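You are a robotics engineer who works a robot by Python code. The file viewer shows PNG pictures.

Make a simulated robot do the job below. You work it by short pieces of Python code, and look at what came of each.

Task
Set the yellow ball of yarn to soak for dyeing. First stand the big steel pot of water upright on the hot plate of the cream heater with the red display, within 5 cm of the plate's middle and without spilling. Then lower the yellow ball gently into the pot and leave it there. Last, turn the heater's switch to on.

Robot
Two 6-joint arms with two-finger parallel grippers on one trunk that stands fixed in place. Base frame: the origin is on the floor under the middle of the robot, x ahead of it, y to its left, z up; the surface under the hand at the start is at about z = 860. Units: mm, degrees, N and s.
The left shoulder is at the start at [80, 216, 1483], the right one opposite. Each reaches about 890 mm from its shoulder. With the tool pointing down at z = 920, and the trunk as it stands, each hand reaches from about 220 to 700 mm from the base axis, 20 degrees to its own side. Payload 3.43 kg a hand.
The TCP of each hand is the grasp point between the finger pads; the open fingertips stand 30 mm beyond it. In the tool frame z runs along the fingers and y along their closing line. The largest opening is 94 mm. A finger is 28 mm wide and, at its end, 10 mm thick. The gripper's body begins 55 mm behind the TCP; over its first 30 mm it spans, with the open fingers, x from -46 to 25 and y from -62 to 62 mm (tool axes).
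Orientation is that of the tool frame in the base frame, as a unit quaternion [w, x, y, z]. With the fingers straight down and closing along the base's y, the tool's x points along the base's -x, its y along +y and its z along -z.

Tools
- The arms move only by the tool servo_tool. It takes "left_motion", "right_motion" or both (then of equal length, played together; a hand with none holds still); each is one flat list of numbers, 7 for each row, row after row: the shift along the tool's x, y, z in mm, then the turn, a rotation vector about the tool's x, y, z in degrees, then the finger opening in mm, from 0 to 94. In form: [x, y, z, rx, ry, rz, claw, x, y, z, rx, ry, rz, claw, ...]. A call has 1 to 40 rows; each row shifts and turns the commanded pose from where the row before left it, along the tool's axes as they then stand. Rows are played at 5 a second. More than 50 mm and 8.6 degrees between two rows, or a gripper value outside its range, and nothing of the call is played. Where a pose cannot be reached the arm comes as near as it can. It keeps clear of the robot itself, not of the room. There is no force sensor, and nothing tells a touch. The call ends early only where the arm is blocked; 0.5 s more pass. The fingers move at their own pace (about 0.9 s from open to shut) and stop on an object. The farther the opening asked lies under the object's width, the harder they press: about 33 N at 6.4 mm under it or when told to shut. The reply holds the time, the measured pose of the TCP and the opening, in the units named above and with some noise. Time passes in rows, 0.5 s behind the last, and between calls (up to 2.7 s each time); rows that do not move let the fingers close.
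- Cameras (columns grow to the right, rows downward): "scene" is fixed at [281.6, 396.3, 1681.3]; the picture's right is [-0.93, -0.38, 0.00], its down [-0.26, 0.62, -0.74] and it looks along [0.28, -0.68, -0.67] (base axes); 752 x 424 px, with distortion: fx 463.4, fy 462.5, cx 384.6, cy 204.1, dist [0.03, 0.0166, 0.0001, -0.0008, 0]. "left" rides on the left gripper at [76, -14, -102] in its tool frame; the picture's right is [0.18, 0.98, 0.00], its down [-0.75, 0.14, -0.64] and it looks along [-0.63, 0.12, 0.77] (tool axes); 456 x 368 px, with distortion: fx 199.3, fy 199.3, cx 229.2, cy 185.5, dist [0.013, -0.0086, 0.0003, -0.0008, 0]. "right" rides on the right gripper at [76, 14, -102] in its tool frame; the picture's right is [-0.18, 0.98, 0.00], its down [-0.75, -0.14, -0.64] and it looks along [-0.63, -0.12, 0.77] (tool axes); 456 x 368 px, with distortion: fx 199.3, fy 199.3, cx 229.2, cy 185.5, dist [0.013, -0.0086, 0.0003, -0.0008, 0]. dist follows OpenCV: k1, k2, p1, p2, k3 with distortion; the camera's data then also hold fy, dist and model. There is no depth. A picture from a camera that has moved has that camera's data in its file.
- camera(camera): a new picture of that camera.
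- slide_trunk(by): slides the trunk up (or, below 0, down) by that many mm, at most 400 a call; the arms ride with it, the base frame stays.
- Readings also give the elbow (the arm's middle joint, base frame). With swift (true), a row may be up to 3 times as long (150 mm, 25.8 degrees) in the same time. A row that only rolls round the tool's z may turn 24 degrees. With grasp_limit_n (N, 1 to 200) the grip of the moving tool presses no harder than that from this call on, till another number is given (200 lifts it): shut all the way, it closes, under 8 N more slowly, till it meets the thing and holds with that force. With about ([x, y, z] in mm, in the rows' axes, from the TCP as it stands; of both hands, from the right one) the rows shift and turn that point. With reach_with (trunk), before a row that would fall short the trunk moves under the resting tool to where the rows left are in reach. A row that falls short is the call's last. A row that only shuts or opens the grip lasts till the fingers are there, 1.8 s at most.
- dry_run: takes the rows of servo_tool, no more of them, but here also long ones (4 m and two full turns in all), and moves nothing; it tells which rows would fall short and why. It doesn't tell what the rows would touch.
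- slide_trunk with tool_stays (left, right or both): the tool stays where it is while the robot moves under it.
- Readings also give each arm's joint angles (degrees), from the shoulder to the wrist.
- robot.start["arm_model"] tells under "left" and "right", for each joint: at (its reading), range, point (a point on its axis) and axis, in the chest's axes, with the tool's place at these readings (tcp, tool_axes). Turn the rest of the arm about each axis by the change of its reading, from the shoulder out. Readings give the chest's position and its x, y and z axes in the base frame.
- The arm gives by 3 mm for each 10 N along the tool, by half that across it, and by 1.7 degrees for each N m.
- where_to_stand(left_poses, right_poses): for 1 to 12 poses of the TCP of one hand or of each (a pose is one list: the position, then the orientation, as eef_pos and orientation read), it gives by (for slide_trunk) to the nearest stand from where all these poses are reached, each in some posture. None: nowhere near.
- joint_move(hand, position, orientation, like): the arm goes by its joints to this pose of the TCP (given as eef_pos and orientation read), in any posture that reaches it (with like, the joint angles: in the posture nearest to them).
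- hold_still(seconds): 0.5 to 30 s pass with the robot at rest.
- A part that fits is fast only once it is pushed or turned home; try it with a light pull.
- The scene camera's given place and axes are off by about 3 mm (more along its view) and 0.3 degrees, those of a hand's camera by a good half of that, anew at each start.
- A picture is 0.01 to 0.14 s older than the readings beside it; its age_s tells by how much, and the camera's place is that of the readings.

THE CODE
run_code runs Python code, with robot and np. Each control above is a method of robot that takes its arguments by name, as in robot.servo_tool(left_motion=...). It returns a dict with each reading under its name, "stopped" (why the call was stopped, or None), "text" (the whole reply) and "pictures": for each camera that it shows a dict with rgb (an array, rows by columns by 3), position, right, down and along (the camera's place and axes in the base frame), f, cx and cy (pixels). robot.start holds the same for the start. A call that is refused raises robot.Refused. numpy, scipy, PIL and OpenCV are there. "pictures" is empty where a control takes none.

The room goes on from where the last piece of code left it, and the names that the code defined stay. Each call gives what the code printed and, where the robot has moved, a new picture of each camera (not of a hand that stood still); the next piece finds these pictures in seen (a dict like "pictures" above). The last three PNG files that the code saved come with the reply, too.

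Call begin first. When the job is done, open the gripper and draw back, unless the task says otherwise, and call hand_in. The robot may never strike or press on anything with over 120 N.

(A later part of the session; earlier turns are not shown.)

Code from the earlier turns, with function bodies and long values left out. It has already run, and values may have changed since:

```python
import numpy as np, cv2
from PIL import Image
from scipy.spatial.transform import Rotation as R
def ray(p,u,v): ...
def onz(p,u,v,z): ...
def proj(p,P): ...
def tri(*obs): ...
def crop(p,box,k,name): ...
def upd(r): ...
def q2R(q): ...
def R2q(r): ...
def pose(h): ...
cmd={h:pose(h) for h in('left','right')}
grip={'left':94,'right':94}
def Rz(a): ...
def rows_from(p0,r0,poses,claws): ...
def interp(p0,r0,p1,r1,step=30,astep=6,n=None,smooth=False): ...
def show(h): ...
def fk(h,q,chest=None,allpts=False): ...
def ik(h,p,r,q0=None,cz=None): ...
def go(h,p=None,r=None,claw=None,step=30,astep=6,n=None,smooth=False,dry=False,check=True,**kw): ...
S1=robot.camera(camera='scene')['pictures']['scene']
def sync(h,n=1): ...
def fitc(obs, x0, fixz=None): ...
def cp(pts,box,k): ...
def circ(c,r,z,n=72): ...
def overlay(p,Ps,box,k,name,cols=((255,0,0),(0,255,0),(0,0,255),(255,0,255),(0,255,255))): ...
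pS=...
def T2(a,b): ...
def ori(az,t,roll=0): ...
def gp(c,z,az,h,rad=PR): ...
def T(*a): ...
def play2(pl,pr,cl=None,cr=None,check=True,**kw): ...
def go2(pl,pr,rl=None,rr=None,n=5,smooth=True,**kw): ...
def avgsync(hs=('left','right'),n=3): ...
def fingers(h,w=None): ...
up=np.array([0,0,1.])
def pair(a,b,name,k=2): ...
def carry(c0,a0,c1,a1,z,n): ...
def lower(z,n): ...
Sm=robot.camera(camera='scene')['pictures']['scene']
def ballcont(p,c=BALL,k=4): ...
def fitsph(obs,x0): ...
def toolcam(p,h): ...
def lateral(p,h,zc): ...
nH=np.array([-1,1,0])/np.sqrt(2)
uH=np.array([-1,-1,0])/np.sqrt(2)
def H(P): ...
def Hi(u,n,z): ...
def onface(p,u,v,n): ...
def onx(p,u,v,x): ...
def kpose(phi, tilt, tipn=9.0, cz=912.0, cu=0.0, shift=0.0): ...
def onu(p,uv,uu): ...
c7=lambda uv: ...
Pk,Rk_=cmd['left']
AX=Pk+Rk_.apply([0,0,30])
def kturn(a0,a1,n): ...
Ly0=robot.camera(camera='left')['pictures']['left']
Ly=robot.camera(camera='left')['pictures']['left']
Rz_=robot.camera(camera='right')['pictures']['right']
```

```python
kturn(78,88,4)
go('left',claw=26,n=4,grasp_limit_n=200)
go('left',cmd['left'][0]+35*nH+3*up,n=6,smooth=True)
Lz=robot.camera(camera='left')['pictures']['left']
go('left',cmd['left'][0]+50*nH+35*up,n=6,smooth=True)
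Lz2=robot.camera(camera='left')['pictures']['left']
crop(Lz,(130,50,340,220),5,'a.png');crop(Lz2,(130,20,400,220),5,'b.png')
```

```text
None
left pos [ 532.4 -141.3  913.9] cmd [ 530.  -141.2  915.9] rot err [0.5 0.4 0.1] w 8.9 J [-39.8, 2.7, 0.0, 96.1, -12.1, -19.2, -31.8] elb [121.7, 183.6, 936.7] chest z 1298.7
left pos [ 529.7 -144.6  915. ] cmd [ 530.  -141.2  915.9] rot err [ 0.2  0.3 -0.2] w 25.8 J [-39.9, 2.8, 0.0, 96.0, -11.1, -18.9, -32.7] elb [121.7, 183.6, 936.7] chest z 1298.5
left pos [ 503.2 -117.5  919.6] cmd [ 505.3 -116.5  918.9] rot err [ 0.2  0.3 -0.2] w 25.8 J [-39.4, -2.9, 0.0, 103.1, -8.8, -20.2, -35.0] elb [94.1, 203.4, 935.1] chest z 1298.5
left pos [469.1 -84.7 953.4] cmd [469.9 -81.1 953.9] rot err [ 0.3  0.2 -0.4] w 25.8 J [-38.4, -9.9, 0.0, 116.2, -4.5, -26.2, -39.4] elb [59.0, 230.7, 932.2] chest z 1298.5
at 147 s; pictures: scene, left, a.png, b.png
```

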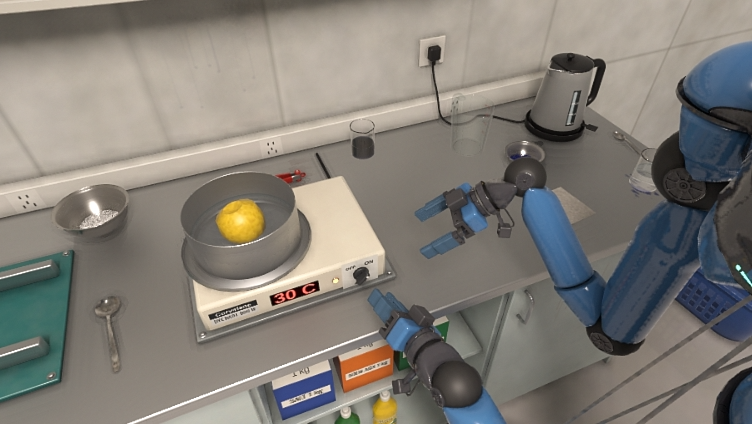

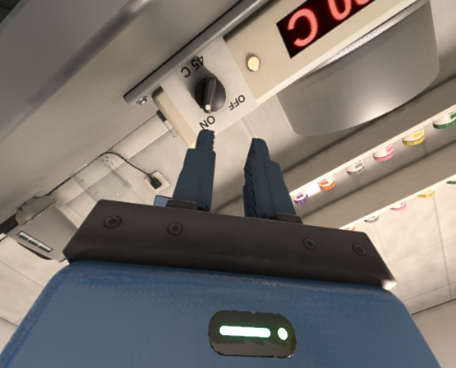

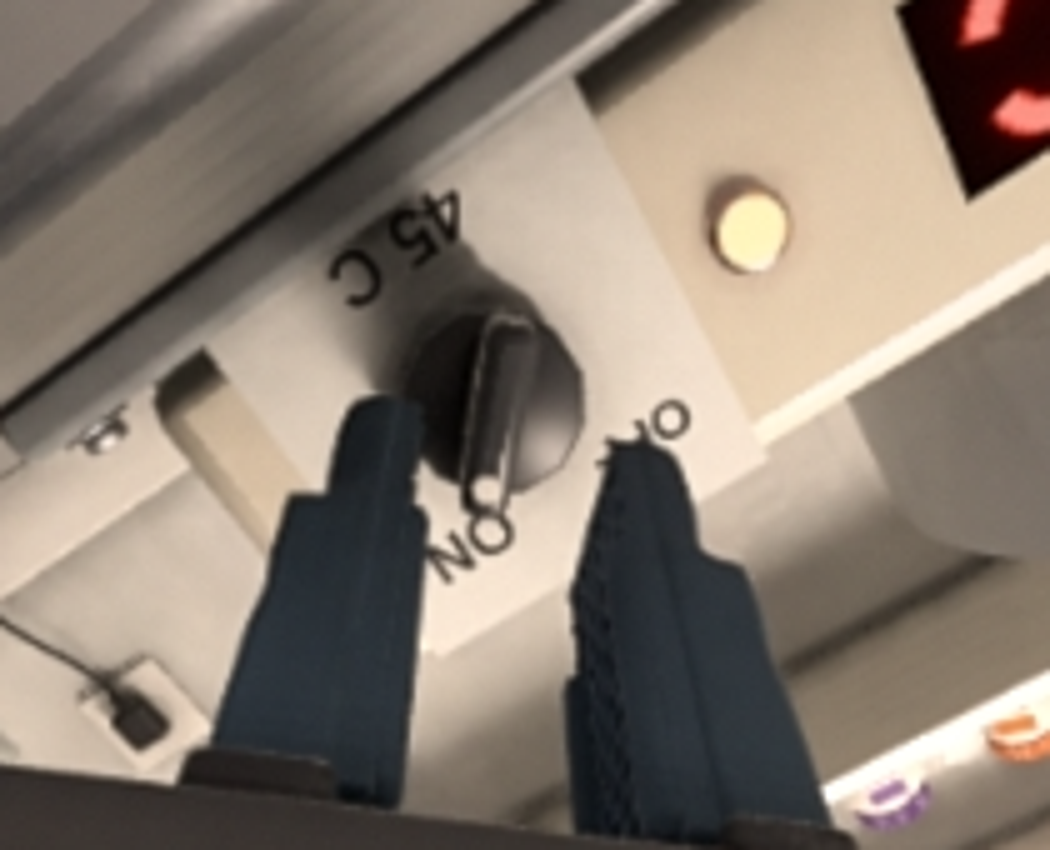

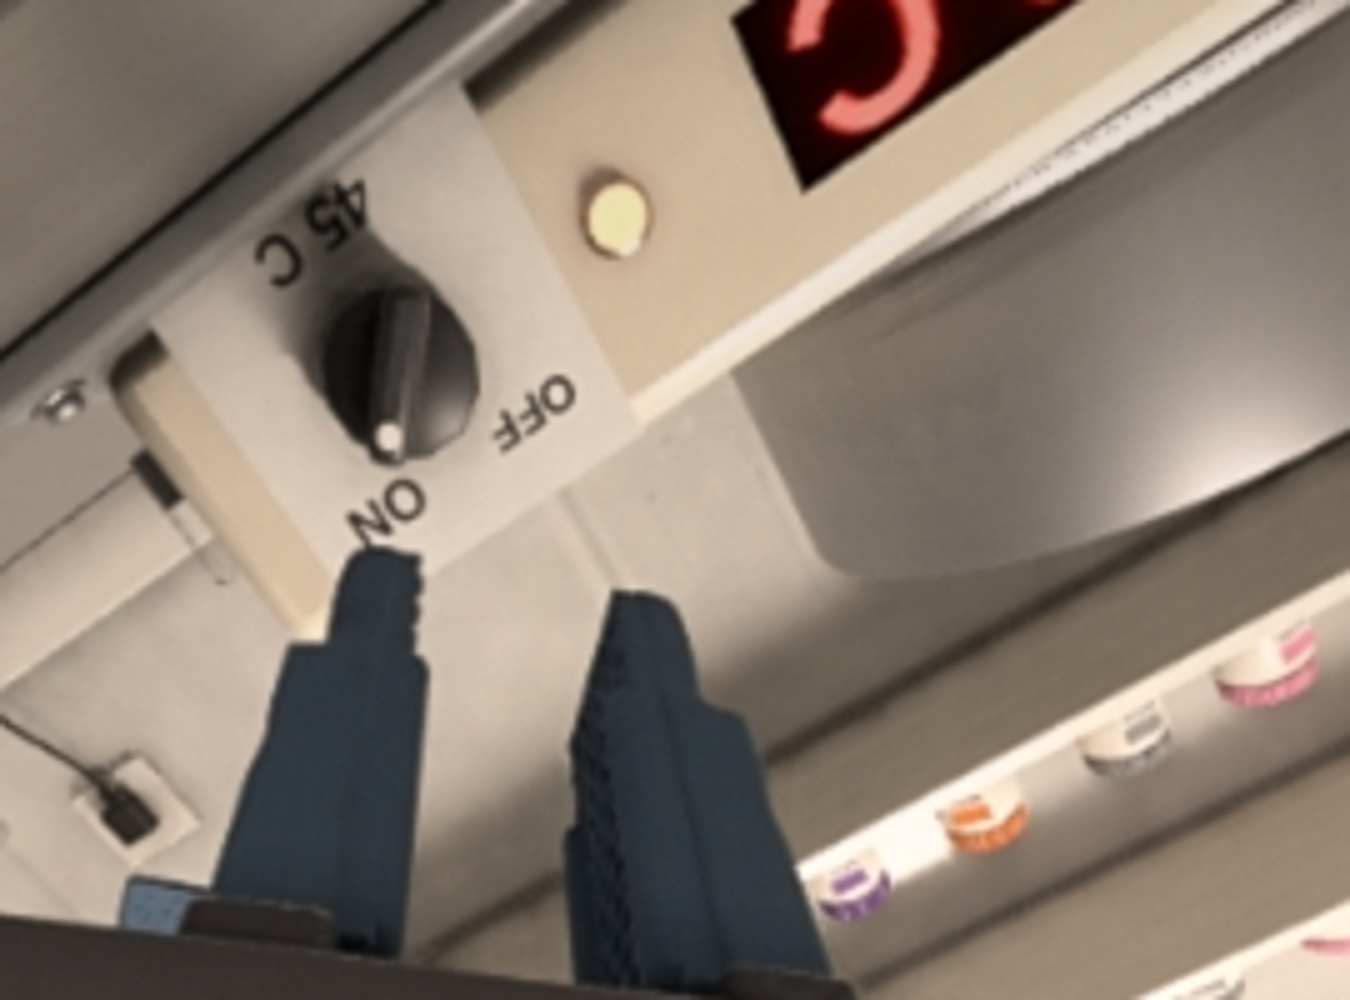

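```python
sync('left');sync('right')
go('left',[450,20,1030],ori(-35,62),step=25)
r=upd(robot.slide_trunk(by=140));print(r['stopped'])
sync('left');sync('right')
go('left',[500,330,1170],ori(15,55),claw=94,step=35)
go('right',[400,-380,1160],ori(-15,52),claw=94,step=30)
upd(robot.hold_still(seconds=4))
Sf=robot.camera(camera='scene')['pictures']['scene']
crop(Sf,(150,130,420,350),5,'a.png')
df=np.abs(cv2.GaussianBlur(Sf['rgb'],(3,3),0).astype(int)-cv2.GaussianBlur(S1['rgb'],(3,3),0).astype(int)).max(2)
Image.fromarray(np.clip(df*4,0,255).astype(np.uint8)).resize((1504,848)).save('b.png')
rimF=cp([(123,550),(160,460),(260,390),(380,366),(500,390),(570,440),(583,490),(540,580),(450,638),(330,667),(220,657),(145,612)],(150,80),4)
a=fitc([(Sm,rimF)],[805,-125,108,0],1054)[0];b=fitc([(S1,pS)],[805,-125,134,0],954)[0]
print('pot',a,'plate',b,'offset',np.linalg.norm(a[:2]-b[:2]))
overlay(Sf,[circ(a,a[2],1054),circ(b,b[2],954)],(150,130,420,350),4,'c.png')
```

```text
left pos [ 450.1   21.4 1030.9] cmd [ 450.   20. 1030.] rot err [-0.1 -0.1 -0.1] w 25.8 J [-22.2, -8.3, 0.0, 142.1, 12.0, -72.7, -9.8] elb [66.7, 220.2, 933.8] chest z 1298.5
None
left pos [ 498.1  329.9 1172.2] cmd [ 500.  330. 1170.] rot err [-0.2  0.1  0.2] w 93.6 J [15.4, -0.8, 0.0, 140.5, 0.2, -84.9, 0.0] elb [111.8, 224.5, 1070.9] chest z 1434.8
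Traceback (most recent call last):
  File "code43", line 7, in <module>
    go('right',[400,-380,1160],ori(-15,52),claw=94,step=30)
    ~~^^^^^^^^^^^^^^^^^^^^^^^^^^^^^^^^^^^^^^^^^^^^^^^^^^^^^
  File "code4", line 38, in go
    if 'fall short' in res['text'] and 'no row' not in res['text']: raise RuntimeError(res['text'])
                                                                    ^^^^^^^^^^^^^^^^^^^^^^^^^^^^^^^
RuntimeError: right hand would fall short: row 3, 4, 5, 7 (row 3: joint 3 at its end (1 is at the shoulder); short by 5.0 mm and 2.0 degrees; no clear posture reaches the last pose from here; it does with the tool turned by [9.0, 9.0, 8.0] degrees about the base axes; with reach_with the robot looks for a place from which the rows are in reach)
at 154 s; pictures: scene, right, left
```

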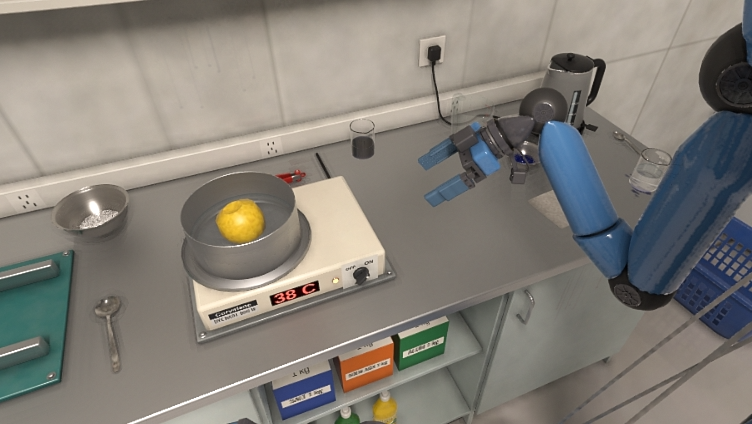

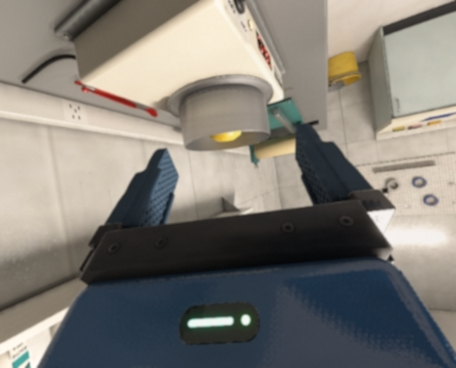

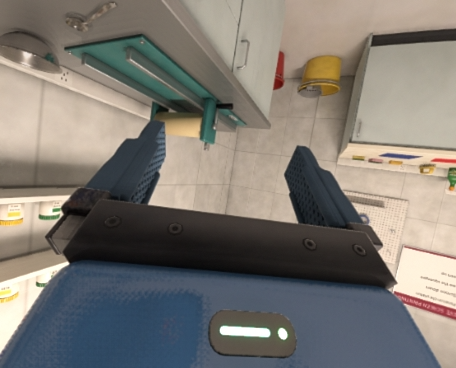

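```python
upd(robot.hold_still(seconds=5));show('right')
Sf=robot.camera(camera='scene')['pictures']['scene']
df=np.abs(cv2.GaussianBlur(Sf['rgb'],(3,3),0).astype(int)-cv2.GaussianBlur(S1['rgb'],(3,3),0).astype(int)).max(2)
Image.fromarray(np.clip(df*4,0,255).astype(np.uint8)).resize((1504,848)).save('b.png')
rimF=cp([(123,550),(160,460),(260,390),(380,366),(500,390),(570,440),(583,490),(540,580),(450,638),(330,667),(220,657),(145,612)],(150,80),4)
a=fitc([(Sm,rimF)],[805,-125,108,0],1054)[0];b=fitc([(S1,pS)],[805,-125,134,0],954)[0]
print('pot',a,'plate',b,'offset',np.linalg.norm(a[:2]-b[:2]))
overlay(Sf,[circ(a,a[2],1054),circ(b,b[2],954)],(150,130,420,350),5,'c.png')
```

```text
right pos [ 439.5 -255.6 1150.3] cmd [ 439.4 -255.7 1149.8] rot err [0. 0. 0.] w 94.1 J [26.9, -6.8, 0.0, 143.4, 38.6, -96.5, -33.2] elb [75.3, -215.2, 1071.8] chest z 1434.8
pot [ 809.9 -124.9  111.     0. ] plate [ 812.9 -125.4  132.7    0. ] offset 3.081650072874631
at 159 s; pictures: scene, b.png, c.png
```

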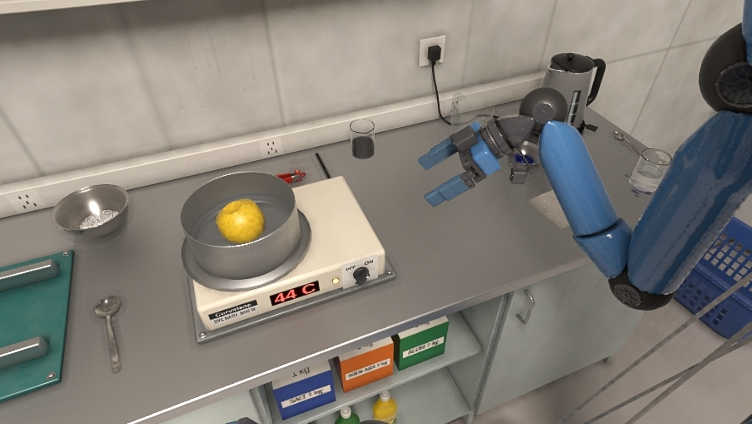

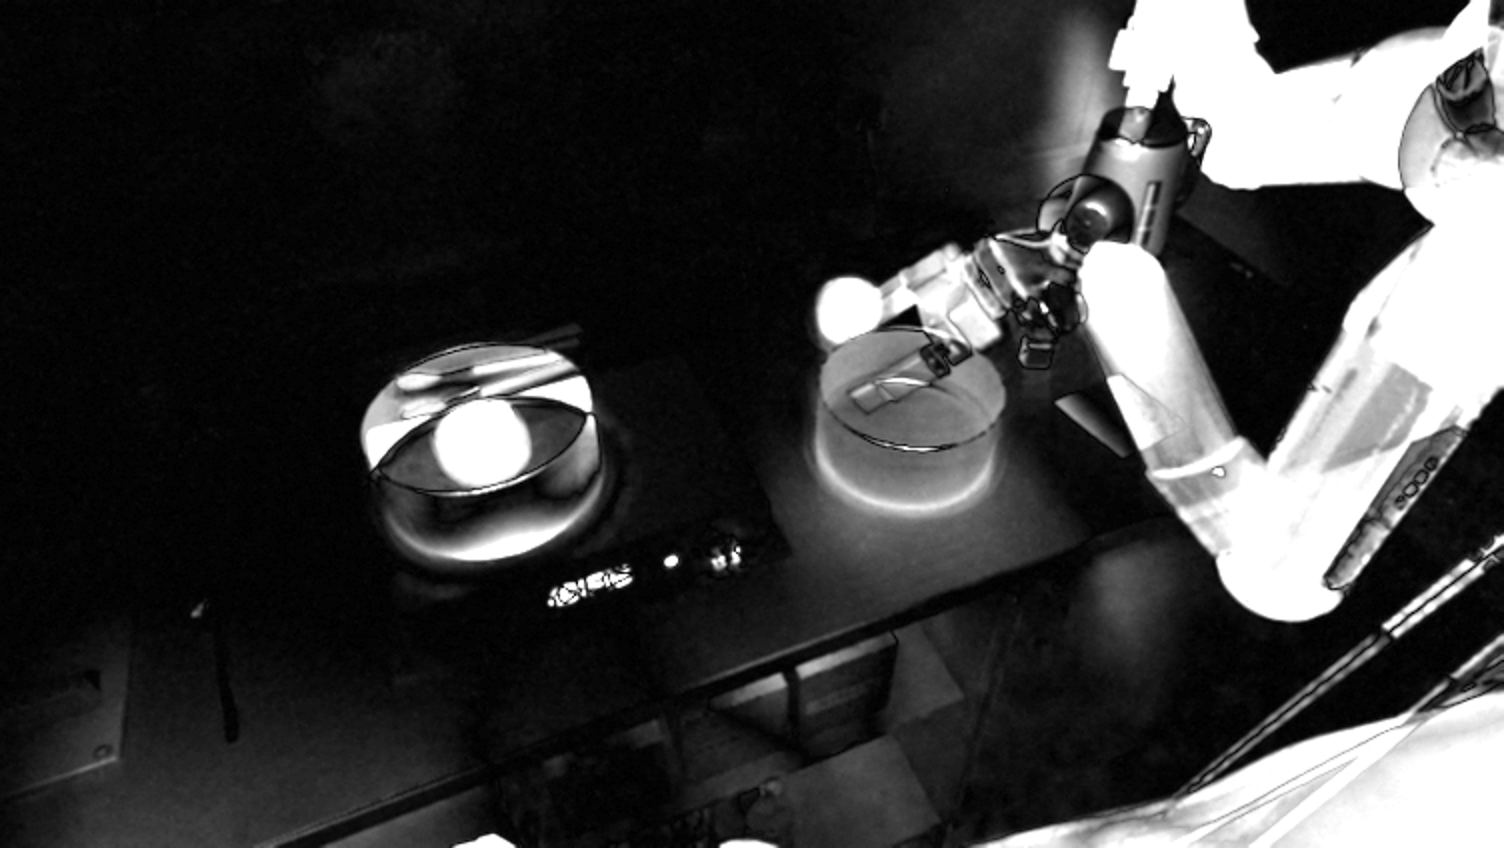

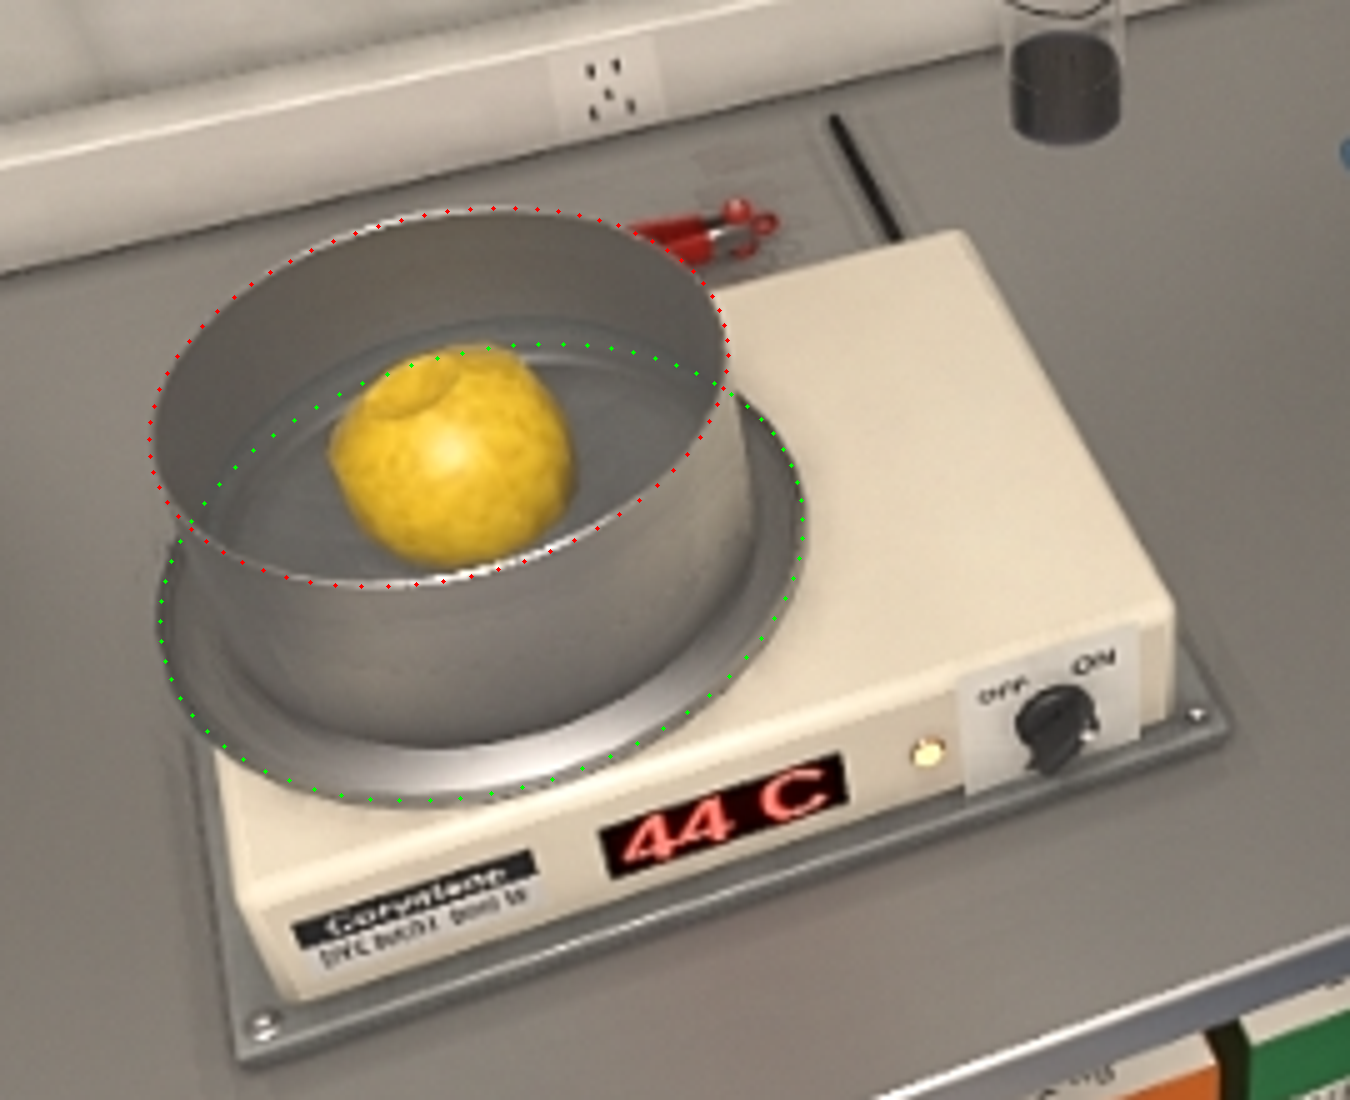

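Request:
hand_in()

```text
Handed in.
```

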